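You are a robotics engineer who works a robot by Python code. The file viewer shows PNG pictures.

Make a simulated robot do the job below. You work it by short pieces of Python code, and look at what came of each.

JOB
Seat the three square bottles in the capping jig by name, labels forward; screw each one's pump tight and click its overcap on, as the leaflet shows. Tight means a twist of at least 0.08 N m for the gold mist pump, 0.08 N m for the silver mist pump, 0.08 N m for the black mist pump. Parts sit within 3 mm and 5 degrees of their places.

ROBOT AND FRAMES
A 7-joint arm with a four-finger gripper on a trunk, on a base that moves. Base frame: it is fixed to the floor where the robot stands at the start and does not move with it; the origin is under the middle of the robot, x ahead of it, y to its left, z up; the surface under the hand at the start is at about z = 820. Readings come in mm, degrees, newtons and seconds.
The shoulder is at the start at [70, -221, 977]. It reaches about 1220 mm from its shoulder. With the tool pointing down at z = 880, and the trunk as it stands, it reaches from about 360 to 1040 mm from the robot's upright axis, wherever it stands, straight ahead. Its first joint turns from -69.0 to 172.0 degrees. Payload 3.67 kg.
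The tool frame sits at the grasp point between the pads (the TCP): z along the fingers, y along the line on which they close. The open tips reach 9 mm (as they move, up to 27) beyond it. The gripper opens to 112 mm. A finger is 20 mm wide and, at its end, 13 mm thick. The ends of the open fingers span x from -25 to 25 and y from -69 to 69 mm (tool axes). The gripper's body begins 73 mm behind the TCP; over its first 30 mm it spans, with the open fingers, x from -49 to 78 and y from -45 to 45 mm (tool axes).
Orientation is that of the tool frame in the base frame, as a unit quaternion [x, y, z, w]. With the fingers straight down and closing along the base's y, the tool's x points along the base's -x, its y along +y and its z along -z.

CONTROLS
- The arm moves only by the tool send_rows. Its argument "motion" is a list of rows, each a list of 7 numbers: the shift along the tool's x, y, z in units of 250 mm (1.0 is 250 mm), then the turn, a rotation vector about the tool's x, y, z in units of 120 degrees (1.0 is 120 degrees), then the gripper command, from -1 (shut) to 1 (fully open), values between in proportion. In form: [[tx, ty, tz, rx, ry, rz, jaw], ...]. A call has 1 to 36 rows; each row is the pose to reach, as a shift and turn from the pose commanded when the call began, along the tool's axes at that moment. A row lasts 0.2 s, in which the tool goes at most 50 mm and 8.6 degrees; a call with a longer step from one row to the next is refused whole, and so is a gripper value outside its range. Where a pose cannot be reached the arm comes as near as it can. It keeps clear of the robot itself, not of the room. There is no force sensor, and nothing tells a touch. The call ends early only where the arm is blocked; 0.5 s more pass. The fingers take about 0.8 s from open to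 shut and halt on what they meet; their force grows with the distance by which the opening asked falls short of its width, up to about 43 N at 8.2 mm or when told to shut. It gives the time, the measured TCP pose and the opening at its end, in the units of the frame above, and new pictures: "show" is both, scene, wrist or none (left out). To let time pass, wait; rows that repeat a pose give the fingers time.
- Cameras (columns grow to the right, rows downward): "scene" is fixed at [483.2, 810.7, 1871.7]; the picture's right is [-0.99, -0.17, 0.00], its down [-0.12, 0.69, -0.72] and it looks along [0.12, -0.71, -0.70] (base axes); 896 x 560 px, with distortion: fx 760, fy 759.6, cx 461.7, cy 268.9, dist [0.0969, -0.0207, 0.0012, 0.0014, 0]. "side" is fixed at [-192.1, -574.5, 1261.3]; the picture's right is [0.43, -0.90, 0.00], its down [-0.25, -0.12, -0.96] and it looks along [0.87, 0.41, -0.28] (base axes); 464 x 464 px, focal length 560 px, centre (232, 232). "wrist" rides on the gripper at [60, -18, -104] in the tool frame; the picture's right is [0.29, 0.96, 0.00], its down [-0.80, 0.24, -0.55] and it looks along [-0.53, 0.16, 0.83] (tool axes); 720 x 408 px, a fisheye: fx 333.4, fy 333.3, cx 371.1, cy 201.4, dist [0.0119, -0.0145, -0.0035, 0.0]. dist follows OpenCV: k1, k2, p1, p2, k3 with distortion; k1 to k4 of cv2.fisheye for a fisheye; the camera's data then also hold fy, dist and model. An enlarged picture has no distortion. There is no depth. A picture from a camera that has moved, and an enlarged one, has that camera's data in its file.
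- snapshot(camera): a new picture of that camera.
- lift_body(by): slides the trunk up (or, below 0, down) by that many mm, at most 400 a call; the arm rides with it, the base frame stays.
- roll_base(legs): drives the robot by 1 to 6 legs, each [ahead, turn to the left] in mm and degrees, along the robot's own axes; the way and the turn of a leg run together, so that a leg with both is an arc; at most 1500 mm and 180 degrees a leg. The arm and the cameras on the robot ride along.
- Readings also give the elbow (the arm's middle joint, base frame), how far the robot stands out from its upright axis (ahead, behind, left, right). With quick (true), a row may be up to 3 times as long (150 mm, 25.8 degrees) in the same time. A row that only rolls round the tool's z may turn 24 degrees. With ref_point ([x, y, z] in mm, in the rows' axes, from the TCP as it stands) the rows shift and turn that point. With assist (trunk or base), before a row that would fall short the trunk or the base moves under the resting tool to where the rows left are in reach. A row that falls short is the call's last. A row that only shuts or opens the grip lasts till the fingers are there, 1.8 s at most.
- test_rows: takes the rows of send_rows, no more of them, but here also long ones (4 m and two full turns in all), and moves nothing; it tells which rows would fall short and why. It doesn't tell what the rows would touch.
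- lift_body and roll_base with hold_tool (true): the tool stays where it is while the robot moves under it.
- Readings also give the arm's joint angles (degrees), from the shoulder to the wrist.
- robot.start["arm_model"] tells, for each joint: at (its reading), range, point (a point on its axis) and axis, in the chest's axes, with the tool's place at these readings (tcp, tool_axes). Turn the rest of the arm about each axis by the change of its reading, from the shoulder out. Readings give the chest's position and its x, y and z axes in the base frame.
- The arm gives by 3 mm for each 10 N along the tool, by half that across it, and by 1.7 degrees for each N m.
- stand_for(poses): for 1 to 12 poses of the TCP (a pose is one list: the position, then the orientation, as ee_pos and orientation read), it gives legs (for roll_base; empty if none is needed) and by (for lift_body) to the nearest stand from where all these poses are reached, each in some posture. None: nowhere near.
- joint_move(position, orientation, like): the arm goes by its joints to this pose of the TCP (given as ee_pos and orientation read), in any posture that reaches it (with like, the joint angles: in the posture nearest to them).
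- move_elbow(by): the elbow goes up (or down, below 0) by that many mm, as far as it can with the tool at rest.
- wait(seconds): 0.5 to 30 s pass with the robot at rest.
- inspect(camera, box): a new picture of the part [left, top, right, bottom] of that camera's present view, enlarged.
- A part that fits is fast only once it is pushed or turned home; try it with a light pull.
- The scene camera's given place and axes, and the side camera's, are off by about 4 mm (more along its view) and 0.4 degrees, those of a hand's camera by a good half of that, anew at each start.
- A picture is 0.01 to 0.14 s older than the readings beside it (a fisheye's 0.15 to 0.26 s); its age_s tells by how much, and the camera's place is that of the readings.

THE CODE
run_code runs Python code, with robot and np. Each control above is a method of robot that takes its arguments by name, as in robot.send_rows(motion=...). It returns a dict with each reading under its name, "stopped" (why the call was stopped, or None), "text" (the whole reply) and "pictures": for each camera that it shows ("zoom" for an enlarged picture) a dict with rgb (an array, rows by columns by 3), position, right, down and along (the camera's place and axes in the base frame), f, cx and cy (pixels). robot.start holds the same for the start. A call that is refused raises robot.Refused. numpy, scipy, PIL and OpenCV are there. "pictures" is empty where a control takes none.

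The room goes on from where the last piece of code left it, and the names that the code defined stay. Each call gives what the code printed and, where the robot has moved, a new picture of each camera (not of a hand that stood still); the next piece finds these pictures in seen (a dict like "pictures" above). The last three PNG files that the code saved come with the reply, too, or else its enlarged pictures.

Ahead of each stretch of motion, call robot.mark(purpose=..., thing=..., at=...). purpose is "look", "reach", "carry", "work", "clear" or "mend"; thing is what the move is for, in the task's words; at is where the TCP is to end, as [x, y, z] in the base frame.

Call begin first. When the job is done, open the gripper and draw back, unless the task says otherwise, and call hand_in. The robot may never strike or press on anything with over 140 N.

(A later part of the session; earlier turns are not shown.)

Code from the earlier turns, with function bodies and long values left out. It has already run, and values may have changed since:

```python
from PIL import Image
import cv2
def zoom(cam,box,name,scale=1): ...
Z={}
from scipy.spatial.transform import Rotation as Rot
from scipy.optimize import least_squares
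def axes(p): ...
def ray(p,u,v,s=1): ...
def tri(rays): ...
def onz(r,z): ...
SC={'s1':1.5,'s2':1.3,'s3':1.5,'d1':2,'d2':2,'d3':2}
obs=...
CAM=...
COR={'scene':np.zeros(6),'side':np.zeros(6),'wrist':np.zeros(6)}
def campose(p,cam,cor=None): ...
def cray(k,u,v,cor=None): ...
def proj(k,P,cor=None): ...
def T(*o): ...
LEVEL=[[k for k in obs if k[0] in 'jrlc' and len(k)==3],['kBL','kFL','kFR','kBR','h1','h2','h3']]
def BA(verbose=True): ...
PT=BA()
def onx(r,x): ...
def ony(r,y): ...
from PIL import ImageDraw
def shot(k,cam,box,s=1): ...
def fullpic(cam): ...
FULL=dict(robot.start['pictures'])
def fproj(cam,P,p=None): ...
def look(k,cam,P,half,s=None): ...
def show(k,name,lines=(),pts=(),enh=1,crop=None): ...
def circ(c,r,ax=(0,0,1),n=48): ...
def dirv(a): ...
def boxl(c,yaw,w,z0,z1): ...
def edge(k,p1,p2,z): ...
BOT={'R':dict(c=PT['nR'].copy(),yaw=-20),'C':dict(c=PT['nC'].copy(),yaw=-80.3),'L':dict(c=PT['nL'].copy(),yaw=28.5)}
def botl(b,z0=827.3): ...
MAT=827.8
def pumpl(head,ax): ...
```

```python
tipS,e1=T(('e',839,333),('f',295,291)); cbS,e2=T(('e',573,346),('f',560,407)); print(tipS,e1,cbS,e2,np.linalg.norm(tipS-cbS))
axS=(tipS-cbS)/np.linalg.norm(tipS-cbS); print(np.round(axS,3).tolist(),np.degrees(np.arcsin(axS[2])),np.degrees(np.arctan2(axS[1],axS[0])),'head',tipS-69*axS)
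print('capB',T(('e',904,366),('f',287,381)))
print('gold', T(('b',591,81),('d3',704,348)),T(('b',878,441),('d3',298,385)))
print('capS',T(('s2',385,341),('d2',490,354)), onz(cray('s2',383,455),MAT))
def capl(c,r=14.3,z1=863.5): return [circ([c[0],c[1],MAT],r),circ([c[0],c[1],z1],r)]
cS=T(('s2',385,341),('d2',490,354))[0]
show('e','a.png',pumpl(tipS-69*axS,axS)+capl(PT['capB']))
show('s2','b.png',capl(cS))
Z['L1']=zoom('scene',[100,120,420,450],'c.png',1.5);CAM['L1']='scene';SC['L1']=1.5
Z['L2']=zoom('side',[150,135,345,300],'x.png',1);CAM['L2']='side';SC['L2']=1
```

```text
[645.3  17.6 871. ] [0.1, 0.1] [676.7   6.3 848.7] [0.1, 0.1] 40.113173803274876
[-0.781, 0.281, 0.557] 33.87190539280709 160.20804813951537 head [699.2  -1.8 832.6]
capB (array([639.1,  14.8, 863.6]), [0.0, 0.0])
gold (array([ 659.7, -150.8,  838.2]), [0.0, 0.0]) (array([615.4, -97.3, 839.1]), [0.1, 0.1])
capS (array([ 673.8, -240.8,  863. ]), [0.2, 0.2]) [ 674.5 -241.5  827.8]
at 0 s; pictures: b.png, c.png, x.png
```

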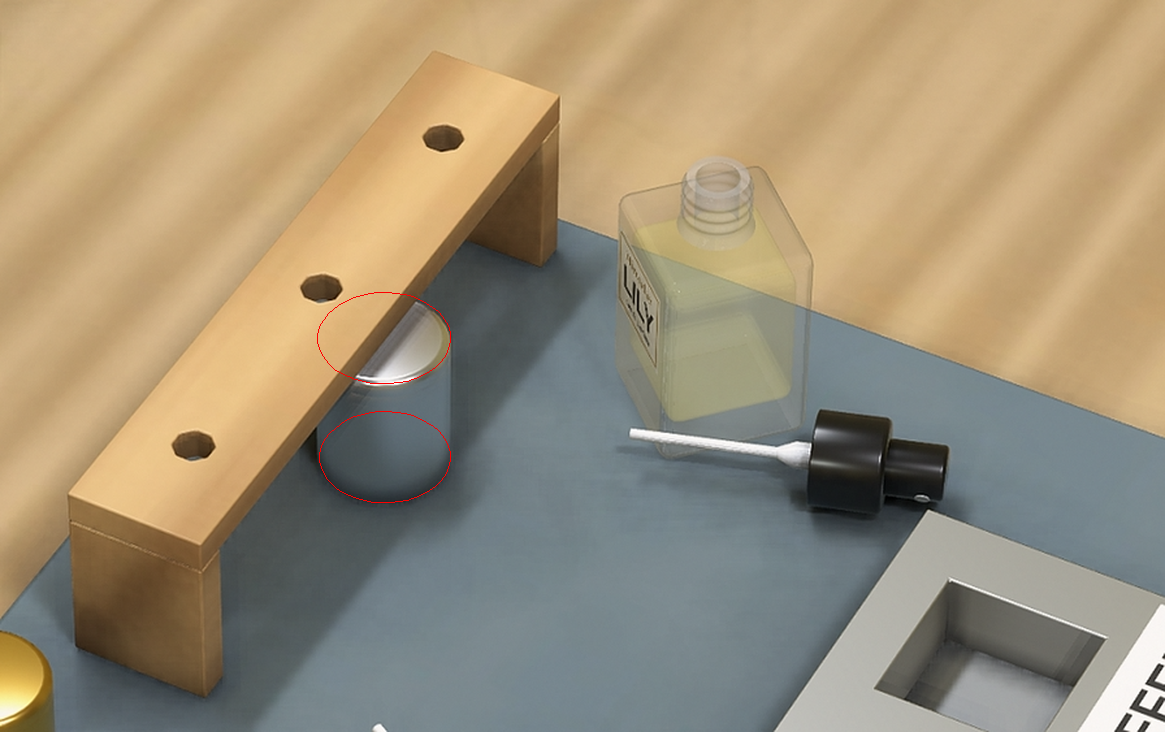

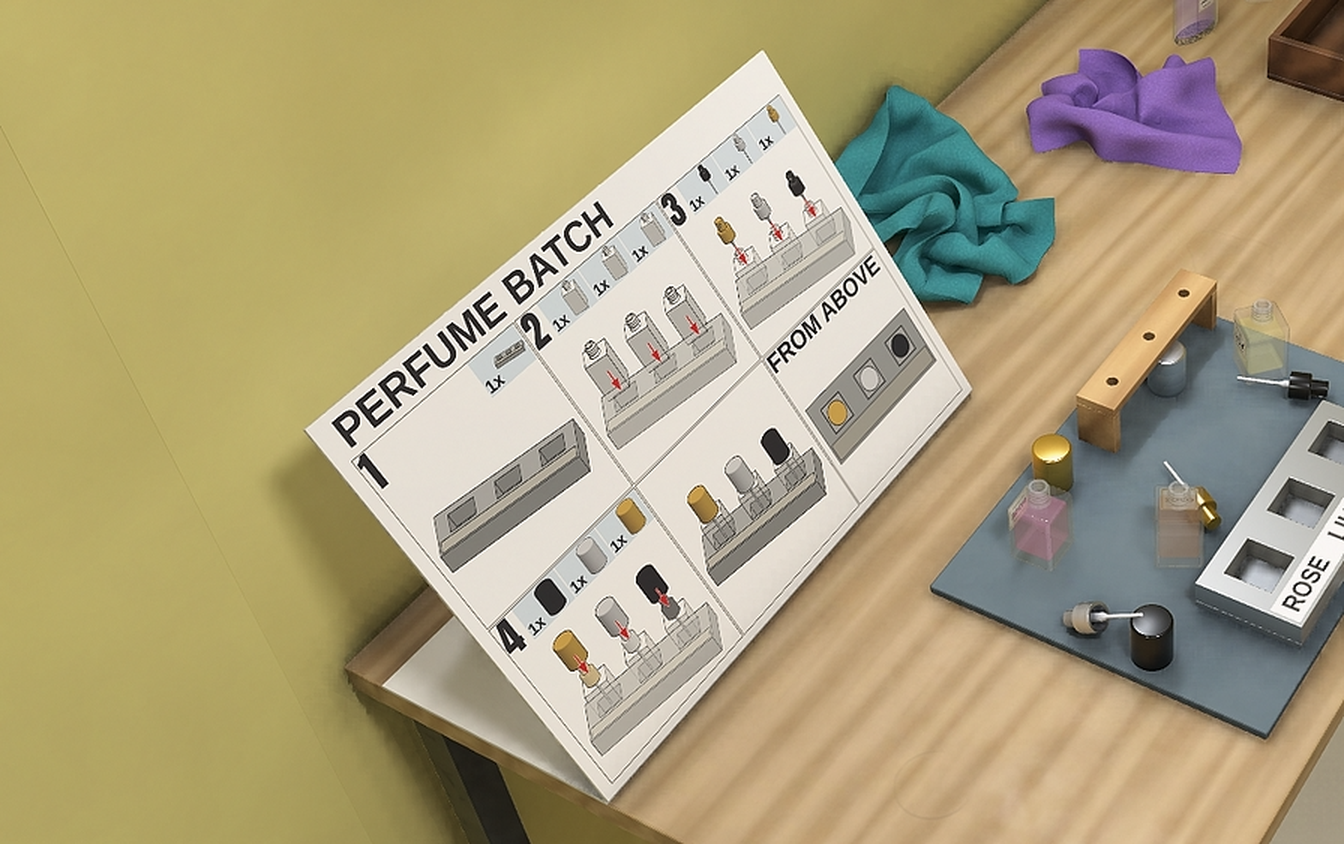

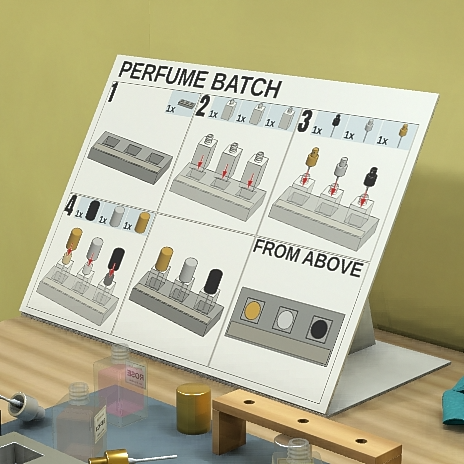

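```python
LEAF=[T(('L1',610,800),('L2',20,314)),T(('L1',971,392),('L2',325,415)),T(('L1',764,51),('L2',437,93)),T(('L1',305,430),('L2',117,55))];print(LEAF);LEAF=[x[0] for x in LEAF]
AM=robot.start['arm_model'];Q0=np.array(AM['at']);JP=np.array(AM['point']);JA=np.array(AM['axis']);JA/=np.linalg.norm(JA,axis=1)[:,None];JR=np.array(AM['range'])
CHEST=np.array(robot.start['chest position'])
def fk(q,chest=None):
    chest=CHEST if chest is None else chest
    R=np.eye(3);t=np.zeros(3);pts=[];axs=[]
    for i in range(7):
        p=R@JP[i]+t;a=R@JA[i];pts.append(p+chest);axs.append(a)
        Ri=Rot.from_rotvec(a*np.radians(q[i]-Q0[i])).as_matrix();R=Ri@R;t=Ri@(t-p)+p
    return R@np.array(AM['tcp'])+t+chest,R@np.array(AM['tool_axes']).T,np.array(pts),np.array(axs)
def ik(p,R,q,chest=None,it=60,pull=0.0):
    q=np.array(q,float)
    for _ in range(it):
        P,M,pts,axs=fk(q,chest);e=np.r_[(p-P)/300,Rot.from_matrix(R@M.T).as_rotvec()]
        if np.linalg.norm(e)<1e-4: break
        J=np.vstack([np.cross(axs,P-pts).T/300,axs.T])
        m=np.minimum(q-JR[:,0],JR[:,1]-q);W=np.diag(np.clip(m/25,0.03,1))
        dq=W@J.T@np.linalg.solve(J@W@J.T+1e-4*np.eye(6),e)
        q=np.clip(q+np.clip(np.degrees(dq),-10,10),JR[:,0],JR[:,1])
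    return q,np.linalg.norm(e)
def Rdown(phi):
    x=dirv(phi);z=np.array([0,0,-1.]);return np.stack([x,np.cross(z,x),z],1)
def jaw(w): return float(np.clip(w/56-1,-1,1))
S={'p':np.array(robot.start['ee_pos']),'R':Rot.from_quat(robot.start['orientation']).as_matrix(),'w':112.,'last':robot.start}
def rows_of(path):
    return [list(map(float,np.r_[S['R'].T@(p-S['p'])/250,np.degrees(Rot.from_matrix(S['R'].T@R).as_rotvec())/120,jaw(w)])) for p,R,w in path]
def send(path,**kw):
    r=robot.send_rows(motion=rows_of(path),**kw)
    S['p'],S['R'],S['w']=np.array(path[-1][0],float),path[-1][1],path[-1][2];S['last']=r;rep(r);return r
def meas(r=None):
    r=r or S['last'];return np.array(r['ee_pos']),Rot.from_quat(r['orientation']).as_matrix()
def rep(r):
    p,R=meas(r)
    print('t',r['time'],'stop',r['stopped'],'pos',p,'err',p-S['p'],'rot err',np.round(np.degrees(Rot.from_matrix(R@S['R'].T).as_rotvec()),2).tolist(),'w',r['grip_width'],'\n  q',r['joint angles'],'elbow',r['elbow'],'chest',r['chest position'])
    if r['stopped'] or 'short' in r['text']: print(r['text'])
from scipy.interpolate import PchipInterpolator
def smooth(P,Rf,Wf,vmax=40,wmax=8.0,vend=None,vstart=None):
    """P: polyline (corners get rounded); Rf(u), Wf(u): orientation and opening along it (u = 0..1 by knots)."""
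    P=np.array(P,float);k=np.linspace(0,1,len(P));f=PchipInterpolator(k,P)
    u=np.linspace(0,1,601);X=f(u);Rs=[Rf(x) for x in u]
    dl=np.linalg.norm(np.diff(X,axis=0),axis=1);da=np.array([np.degrees(Rot.from_matrix(a.T@b).magnitude()) for a,b in zip(Rs[:-1],Rs[1:])])
    L=np.r_[0,np.cumsum(dl)];v=np.minimum(vmax,np.minimum((vend or 10)+0.5*(L[-1]-L[1:]),(vstart or 12)+0.6*L[:-1]))
    c=np.r_[0,np.cumsum(np.maximum(dl/v,da/wmax)+1e-6)];n=int(np.ceil(c[-1]))
    us=np.interp(np.linspace(0,c[-1],n+1)[1:],c,u)
    return [(f(x),Rf(x),float(Wf(x))) for x in us]
def ramp(u,a,b): t=np.clip((u-a)/(b-a),0,1);return t*t*(3-2*t)
def lin(u,a,b): return float(np.clip((u-a)/(b-a),0,1))
def line(p,step=10,w=None,R=None,p0=None):
    p0=S['p'] if p0 is None else np.array(p0,float);p=np.array(p,float);n=max(1,int(np.ceil(np.linalg.norm(p-p0)/step)))
    return [(p0+(p-p0)*(i+1)/n,S['R'] if R is None else R,S['w'] if w is None else w) for i in range(n)]
def simq(path,q=None,chest=None):
    q=np.array(S['last']['joint angles'] if q is None else q);out=[];worst=0
    for p,R,w in path:
        q,e=ik(p,R,q,chest);out.append(q);worst=max(worst,e)
    return np.array(out),worst
POCK={n:np.mean([PT[c+x] for x in('BL','BR','FR','FL')],0) for n,c in zip('RLC','rlc')};print(POCK)
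d=POCK['R']-POCK['C'];JY=np.degrees(np.arctan2(d[1],d[0]))+90;print('jig forward',JY)
# pocket floor
print('floor',[onz(cray('s3',*uv),z) for uv in [(493,528)] for z in (833.5,)], T(('s3',494,528),('d1',324,609)),T(('s3',618,345),('d3',214,495)))
b=BOT['L']['c'];hov=np.array([b[0],b[1],950.])
path=smooth([S['p'],[590,-320,1010],hov],lambda u:Rdown(180-61.9*lin(u,0,.9)),lambda u:112-64*lin(u,0,.7))
print(len(path));qs,e=simq(path);print(qs[-1],e);print(robot.test_rows(motion=rows_of(path))['text'])
```

```text
[(array([954.7, 182.5, 822.7]), [1.2, 1.2]), (array([ 821.3, -213. ,  823.6]), [0.4, 0.4]), (array([ 960.6, -260.2, 1086.9]), [0.2, 0.2]), (array([1096.6,  137.1, 1085.9]), [0.4, 0.4])]
{'R': array([577.1, -52.7, 853.6]), 'L': array([ 556.2, -114.3,  853.5]), 'C': array([ 535.2, -175.9,  853.5])}
jig forward 161.21602770826968
floor [array([588.5, -76.7, 833.5])] (array([583.1, -57.3, 850.4]), [4.9, 4.9]) (array([ 562.3, -118. ,  850. ]), [5.4, 5.4])
11
[161.  -19.6 -20.6 118.8  31.  -53.2  27.5] 8.19475644092893e-06
every row is in reach
at 0 s; pictures: scene, wrist, side
```

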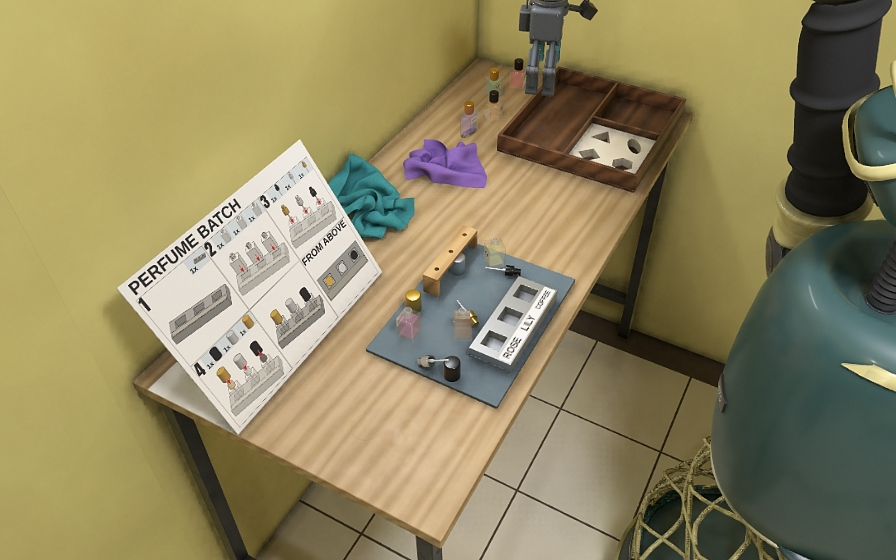

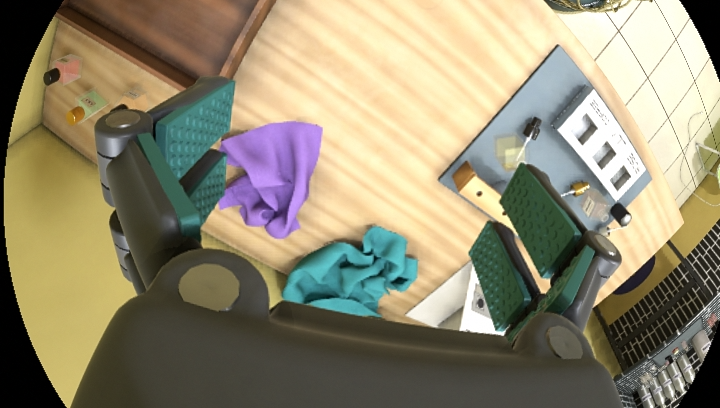

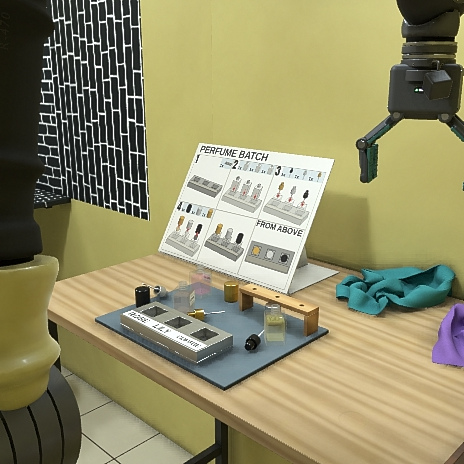

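```python
b=BOT['L']['c'];hov=np.array([b[0],b[1],935.])
path=smooth([S['p'],[595,-310,1000],hov],lambda u:Rdown(180-61.9*lin(u,0,.9)),lambda u:112-64*lin(u,0,.7))
robot.mark(purpose='reach',thing='LILY bottle',at=[b[0],b[1],888])
r=send(path)
print(fk(r['joint angles'],np.array(r['chest position']))[0])
```

```text
t 2.7 stop None pos [ 605.3 -272.4  936.5] err [-1.5 -1.6  1.5] rot err [-0.06, -0.1, -0.11] w 48.4 
  q [161.8, -14.6, -16.4, 119.5, 24.7, -49.1, 33.5] elbow [261.1, -101.1, 1445.5] chest [0.2, 0.1, 977.9]
[ 606.2 -271.   937.1]
at 3 s; pictures: scene, wrist, side
```

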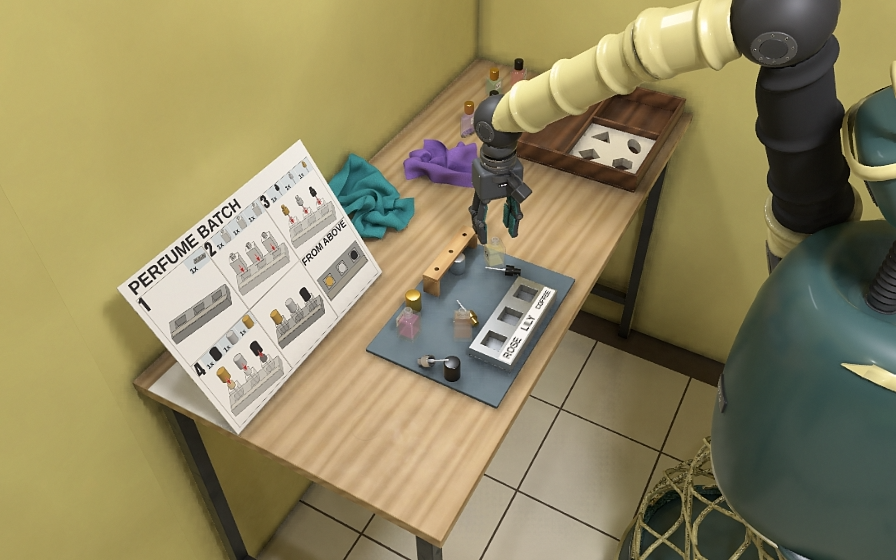

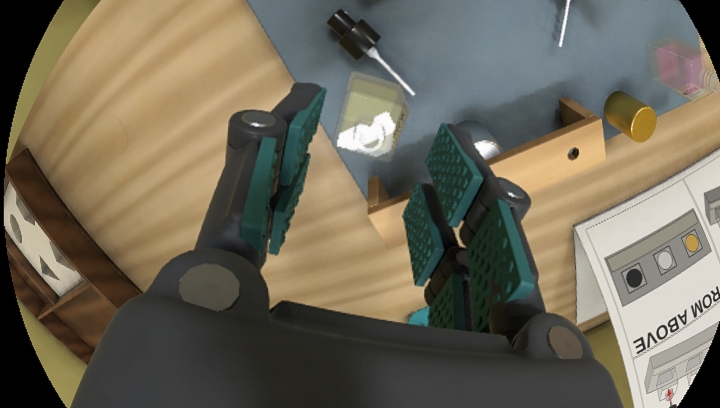

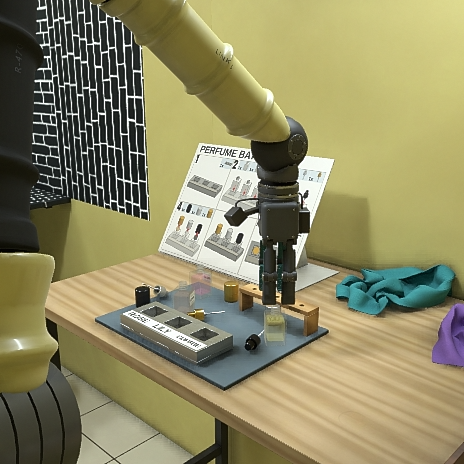

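```python
RD={}  # readings belonging to pictures
def look(k,cam,P,half,s=None):
    if cam=='wrist': FULL['wrist']=fullpic('wrist')
    c,d=fproj(cam,P);h=half*FULL[cam]['f']/d;H,W=FULL[cam]['rgb'].shape[:2]
    hx=h*(1.59 if cam=='scene' else 1)
    b=[max(0,c[0]-hx),max(0,c[1]-h),min(W,c[0]+hx),min(H,c[1]+h)]
    RD[k]=meas()
    return shot(k,cam,[round(x) for x in b],s or {'scene':1.5,'side':2,'wrist':1.3}[cam])
def tipz(w): return -79+np.sqrt(56**2-(w/2+13-28)**2)+50
def padl(p=None,R=None,w=None):
    if p is None: p,R=meas();w=S['last']['grip_width']
    t=tipz(w);L=[]
    for sy in(-1,1):
        for x0,x1 in((-25,-5),(5,25)):
            L.append([p+R@np.array(v) for v in [(x0,sy*w/2,t),(x1,sy*w/2,t),(x1,sy*w/2,t-46),(x0,sy*w/2,t-46),(x0,sy*w/2,t)]])
    return L
look('A1','scene',[606,-271,930],65);show('A1','a.png',padl())
look('A2','side',[606,-271,930],70);show('A2','b.png',padl())
RD['A3']=meas();shot('A3','wrist',[270,0,520,250],1.6);show('A3','c.png',padl()+botl(BOT['L'],MAT),pts=[PT['Bk_tip']])
```

```text
at 3 s; pictures: a.png, b.png, c.png
```

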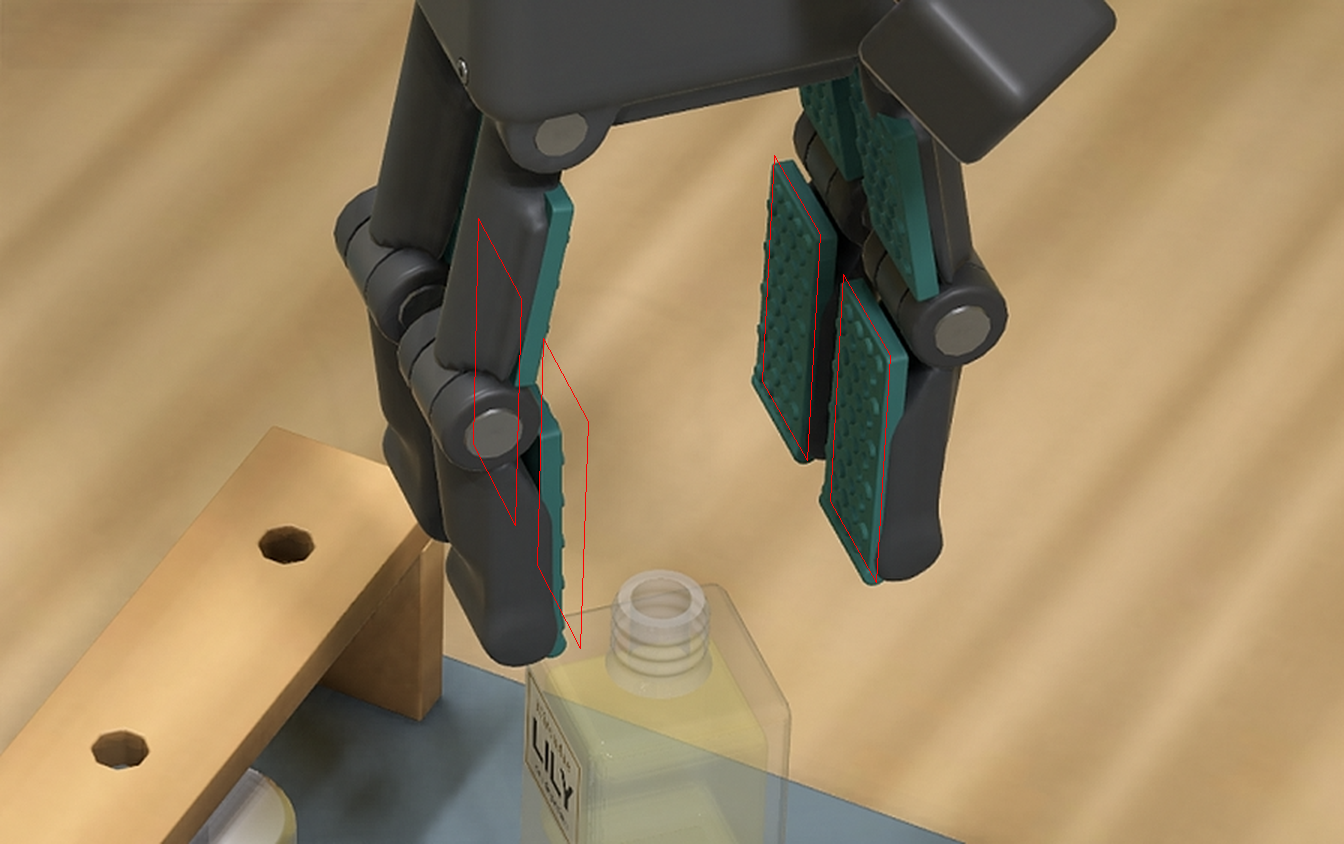

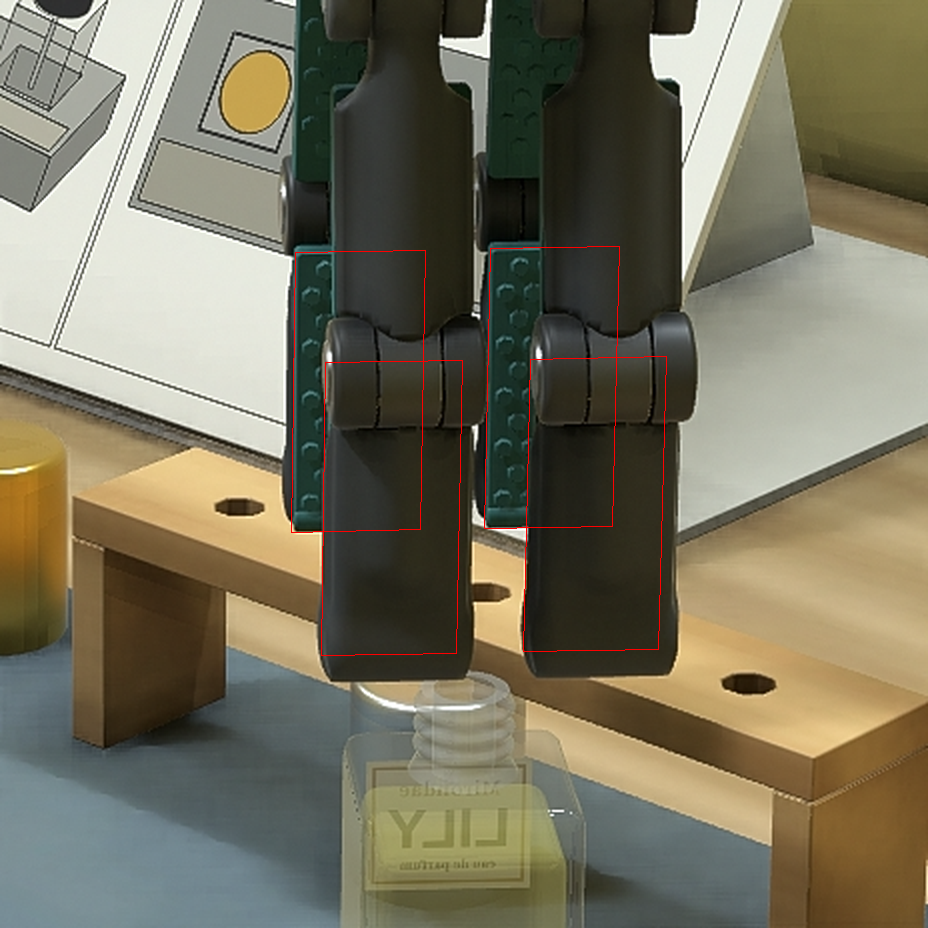

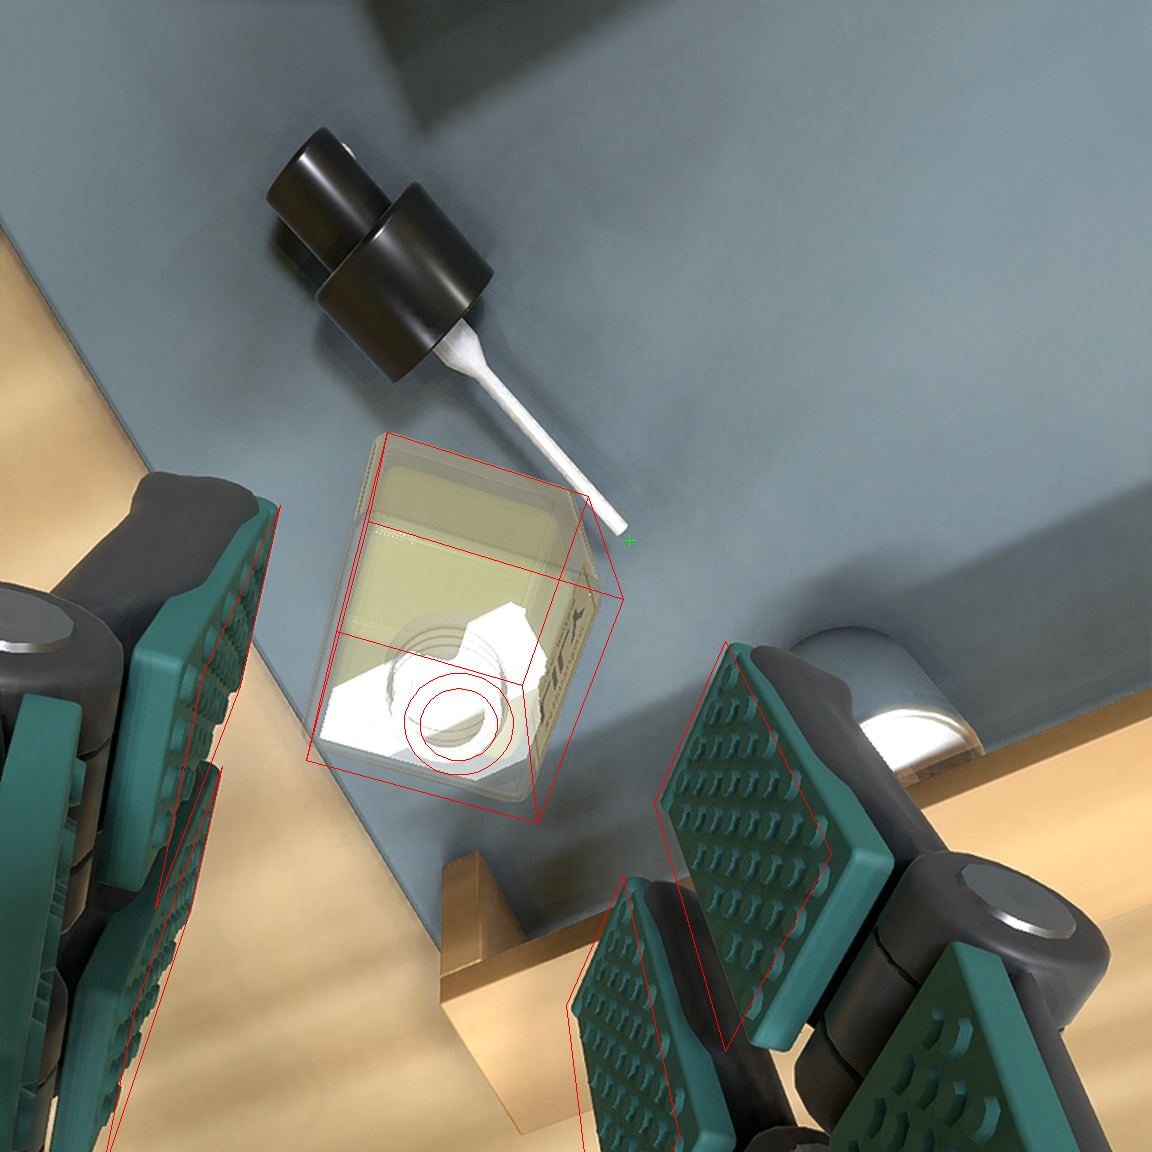

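```python
RD['A4']=meas();shot('A4','wrist',[520,20,680,180],1.6);show('A4','c.png',pts=[PT[k] for k in ['h1','kFL','kBL','Gd_tip','capG']])
look('A5','scene',S['p']+[0,0,110],110);show('A5','a.png')
look('A6','side',S['p']+[0,0,110],110);show('A6','b.png')
```

```text
at 3 s; pictures: c.png, a.png, b.png
```

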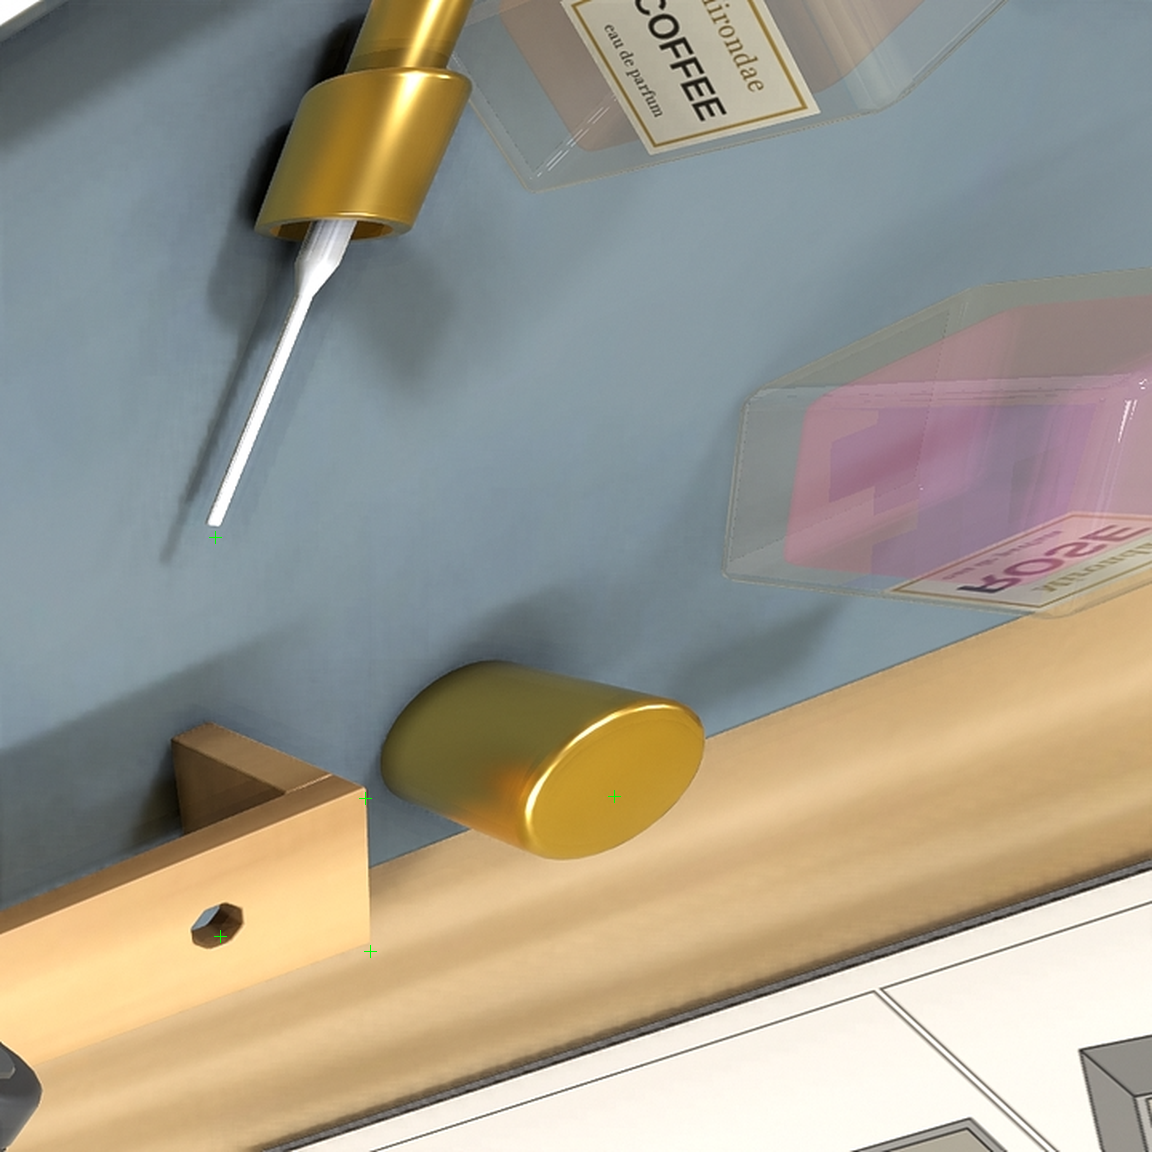

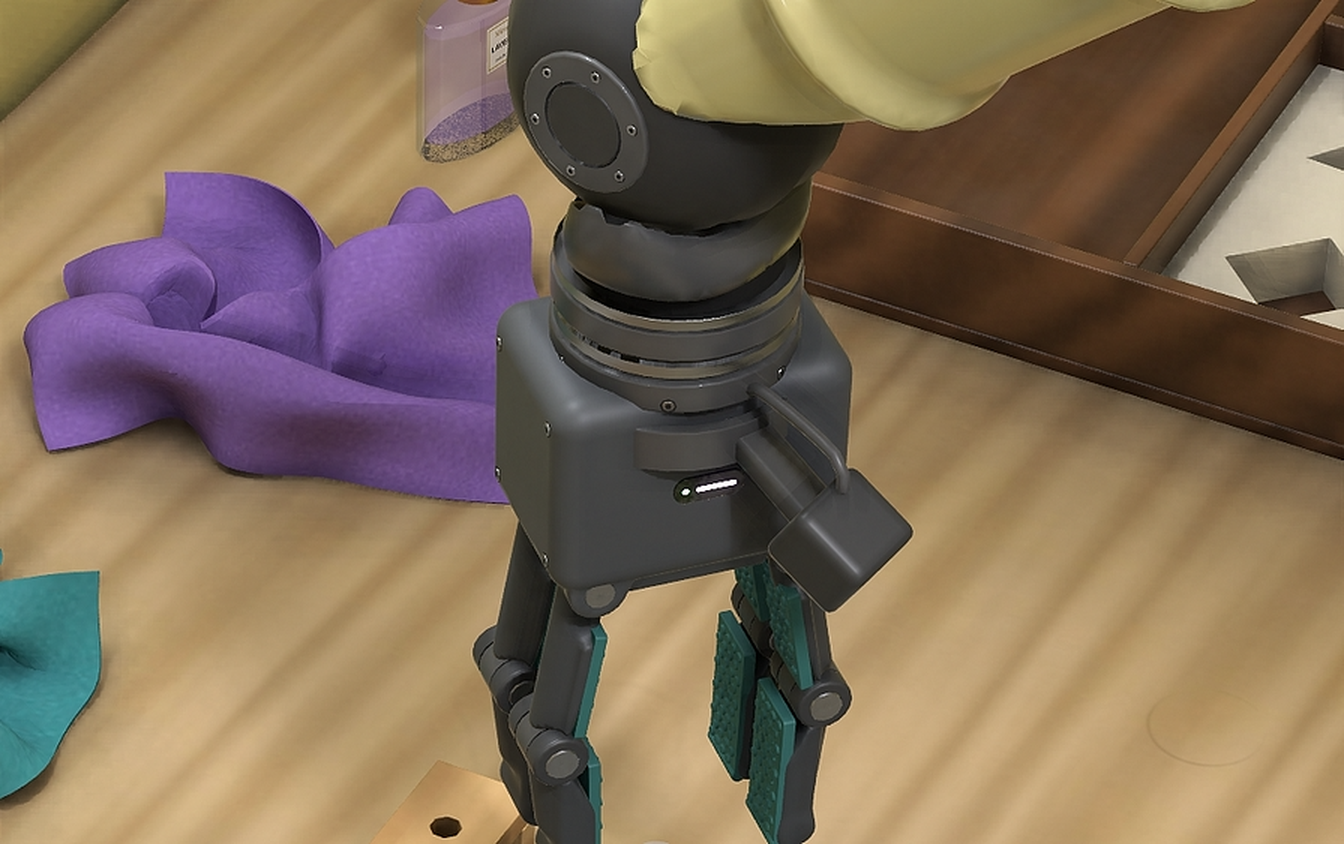

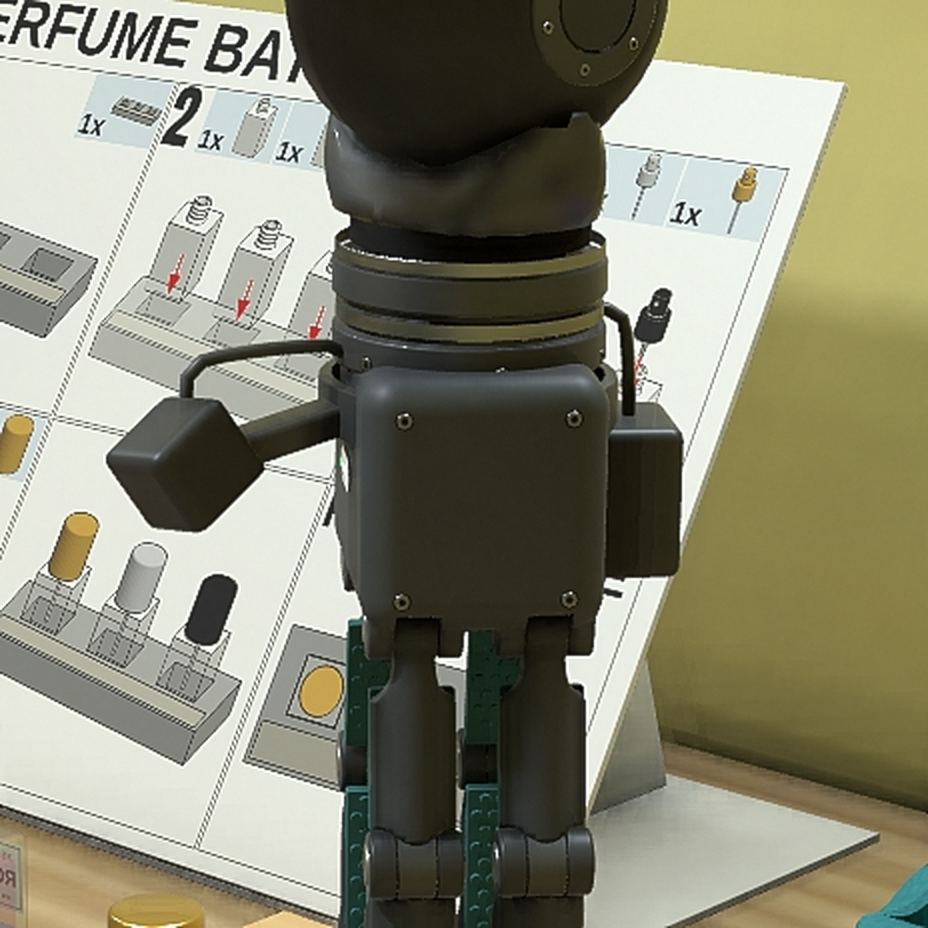

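```python
st=(np.array(robot.start['ee_pos']),Rot.from_quat(robot.start['orientation']).as_matrix())
for k in ['g1','g2','g3','w1','w2']: RD[k]=st
for k,v in {'Bk_tip':('A3',622,531),'kFR':('A3',441,1001),'kBR':('A3',521,1134),'nL':('A3',450,713),'Gd_tip':('A4',214,524),'kFL':('A4',366,788),'kBL':('A4',370,943),'h1':('A4',217,925)}.items(): obs[k].append(v)
TF={'su':np.array([20,45,-135.]),'sl':np.array([20,45,-90.]),'pv':np.array([30,28,-79.]),'k48':np.array([27,37,-24.])}
tobs=[('su',-1,1,'g2',519,112),('su',1,1,'g2',690,126),('sl',-1,1,'g2',507,288),('sl',1,1,'g2',674,301),
('su',1,-1,'A6',405,420),('su',-1,-1,'A6',573,418),('sl',1,-1,'A6',402,601),('sl',-1,-1,'A6',570,599),
('su',1,1,'A5',548,430),('su',-1,1,'A5',499,344),('sl',1,1,'A5',545,559),('sl',-1,1,'A5',498,473),
('pv',1,1,'g1',402,236),('pv',1,-1,'g1',779,247),('pv',1,1,'A1',561,134),('k48',1,1,'A1',493,433),('k48',1,-1,'A1',962,331),('k48',1,1,'A3',1017,900)]
def pkey(k): return tuple(np.round(RD[k][0],2))
def BA(verbose=True):
    names=[n for n in obs if len(obs[n])>1]; P0=np.array([T(*obs[k])[0] for k in names]);tn=list(TF)
    cams=['scene','side','wrist'];pics={o[0] for n in names for o in obs[n]}|{t[3] for t in tobs}
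    poses=sorted({pkey(k) for k in pics if CAM[k]=='wrist'}|{pkey(t[3]) for t in tobs});nP=len(names)*3;nT=len(tn)*3
    def res(x,dump=False):
        cor={c:x[6*i:6*i+6] for i,c in enumerate(cams)};P=x[18:18+nP].reshape(-1,3);F=dict(zip(tn,x[18+nP:18+nP+nT].reshape(-1,3)));D=dict(zip(poses,x[18+nP+nT:].reshape(-1,6)));r=[]
        DR={q:Rot.from_rotvec(np.radians(D[q][3:])).as_matrix() for q in poses};cp={}
        for k in pics:
            o,A=campose(Z[k],CAM[k],cor)
            if CAM[k]=='wrist': q=pkey(k);o=RD[k][0]+D[q][:3]+DR[q]@(o-RD[k][0]);A=A@DR[q].T
            cp[k]=o,A
        def e(k,u,v,X):
            p=Z[k];o,A=cp[k];s=SC[k];q=A@(X-o)
            return np.array([q[0]/q[2]-(u/s-p['cx'])/p['f'],q[1]/q[2]-(v/s-p['cy'])/p['f']])*q[2]*q[2]/np.linalg.norm(q)
        for n,X in zip(names,P):
            for k,u,v in obs[n]: r+=list(e(k,u,v,X)/0.25)
        for n,sx,sy,k,u,v in tobs:
            q=pkey(k);ee=e(k,u,v,RD[k][0]+D[q][:3]+DR[q]@RD[k][1]@(F[n]*[sx,sy,1]));r+=list(ee/0.25)
            if dump and np.linalg.norm(ee)>0.5: print('tool res',n,sx,sy,k,ee)
        for g in LEVEL:
            z=np.array([P[names.index(n),2] for n in g]); r+=list((z-z.mean())/0.1)
        for c,(sp,sr) in zip(cams,[(3,0.3),(3,0.3),(1.6,0.17)]): r+=list(cor[c]/np.array([sp,sp,sp*1.5,sr,sr,sr]))
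        for q in poses: r+=list(D[q]/[.4,.4,.4,.08,.08,.08])
        if dump:
            for q in poses: print('pose',q,np.round(D[q],2).tolist())
            print({n:np.round(F[n],1).tolist() for n in F})
        return np.array(r)
    s=least_squares(res,np.r_[np.concatenate([COR[c] for c in cams]),P0.ravel(),np.concatenate([TF[n] for n in tn]),np.zeros(6*len(poses))],loss='soft_l1',f_scale=2,max_nfev=30)
    for i,c in enumerate(cams): COR[c]=s.x[6*i:6*i+6];print(c,np.round(COR[c],2).tolist())
    for n,v in zip(tn,s.x[18+nP:18+nP+nT].reshape(-1,3)): TF[n]=v
    res(s.x,True);print('rms',np.sqrt(np.mean(s.fun**2)))
    return dict(zip(names,s.x[18:18+nP].reshape(-1,3)))
old=PT;PT=BA()
for k in ['nL','nC','nR','lBL','rBL','cFR','Bk_tip','Sg_tip']: print(k,PT[k],PT[k]-old[k])
```

```text
scene [4.85, -0.93, 11.22, 0.12, 0.25, -0.0]
side [-0.71, -0.72, 1.45, -0.07, -0.01, -0.06]
wrist [-0.23, 1.26, 1.21, -0.18, 0.06, 0.12]
pose (np.float64(552.5), np.float64(-481.6), np.float64(1132.7)) [-0.46, -0.05, 0.3, 0.0, 0.12, 0.07]
pose (np.float64(605.3), np.float64(-272.4), np.float64(936.5)) [0.54, 0.09, -0.28, -0.16, -0.03, -0.06]
{'su': [18.8, 40.6, -128.5], 'sl': [18.9, 40.7, -86.8], 'pv': [26.0, 28.0, -77.2], 'k48': [25.7, 37.4, -22.2]}
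rms 0.6197917622653296
nL [ 605.6 -271.2  893.4] [-1.1 -0.4 -0.1]
nC [634.8 -79.5 893.1] [-1.8 -1.8 -0.1]
nR [728.5 -64.6 893.5] [-2.2 -1.9 -0.3]
lBL [ 577.5 -104.5  853.7] [-1.5 -1.6  0.1]
rBL [598.2 -43.5 853.7] [-1.7 -2.   0.1]
cFR [ 511.2 -188.   853.7] [-1.  -1.   0.2]
Bk_tip [ 619.6 -247.5  838.1] [-1.3 -0.7  0. ]
Sg_tip [642.9  15.  871.2] [-2.  -2.4 -0. ]
at 3 s; pictures: none, as the robot has not moved
```

```python
for n in 'RLC': BOT[n]['c']=PT['n'+n].copy()
POCK={n:np.mean([PT[c+x] for x in('BL','BR','FR','FL')],0) for n,c in zip('RLC','rlc')};print(POCK)
d=POCK['R']-POCK['C'];JY=np.degrees(np.arctan2(d[1],d[0]))+90;print('jig forward',JY)
print(edge('c',(512,248),(748,195),879)[0],edge('c',(765,203),(852,360),879)[0])
S['p']=meas()[0]+[0.5,0.1,-0.3]   # re-base my book-keeping of the commanded pose
b=BOT['L']['c'];g=np.array([b[0],b[1],884.]);R=Rdown(118.0)
path=smooth([S['p'],g+[0,0,25],g],lambda u:R,lambda u:48,vend=6)+[(g,R,27)]
r=send(path)
```

```text
{'R': array([575.5, -54.6, 853.7]), 'L': array([ 554.9, -115.8,  853.7]), 'C': array([ 534.1, -177. ,  853.7])}
jig forward 161.289848064743
-151.9139176897009 118.36560154808899
t 4.6 stop None pos [ 608.8 -270.2  881.9] err [ 3.2  1.  -2.1] rot err [-0.04, -0.51, -0.01] w 34.1 
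  q [157.9, -13.0, -14.9, 121.5, 26.4, -42.3, 32.4] elbow [293.9, -115.7, 1433.0] chest [-0.1, -0.1, 977.9]
at 5 s; pictures: scene, wrist, side
```

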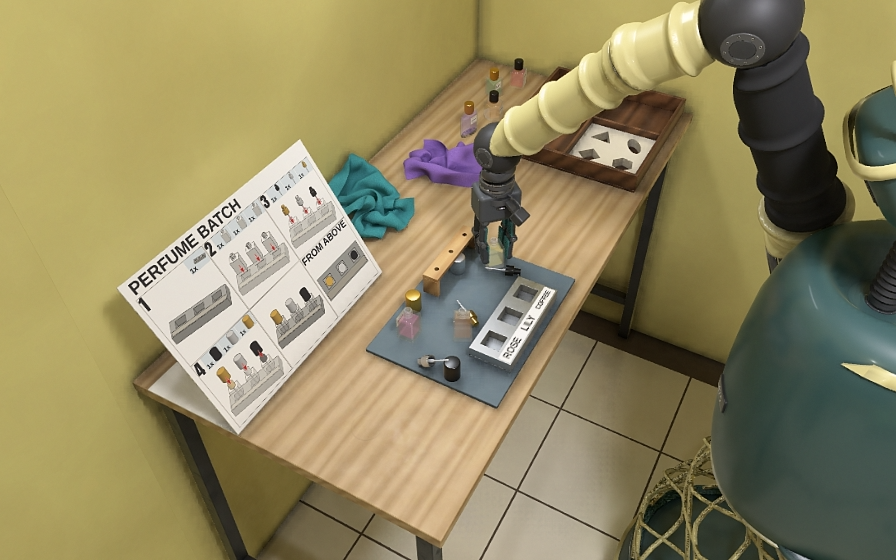

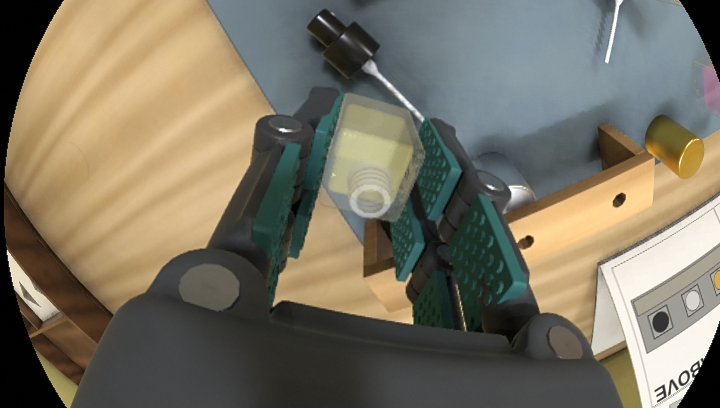

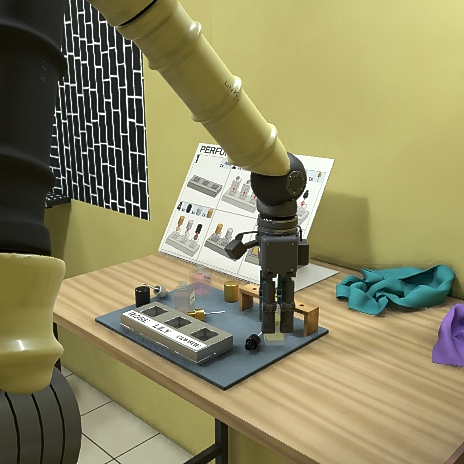

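```python
S['p']=S['p']+[1.0,1.5,-1.2]  # back to the first book-keeping: the offset was a tracking error
p,R=meas()
RD['B3']=meas();shot('B3','wrist',[290,60,460,230],1.6);show('B3','c.png',padl()+botl(BOT['L'],MAT))
look('B1','scene',[606,-271,865],55);show('B1','a.png',padl()+botl(BOT['L'],MAT))
look('B2','side',[606,-271,865],60);show('B2','b.png',padl()+botl(BOT['L'],MAT))
```

```text
at 5 s; pictures: c.png, a.png, b.png
```

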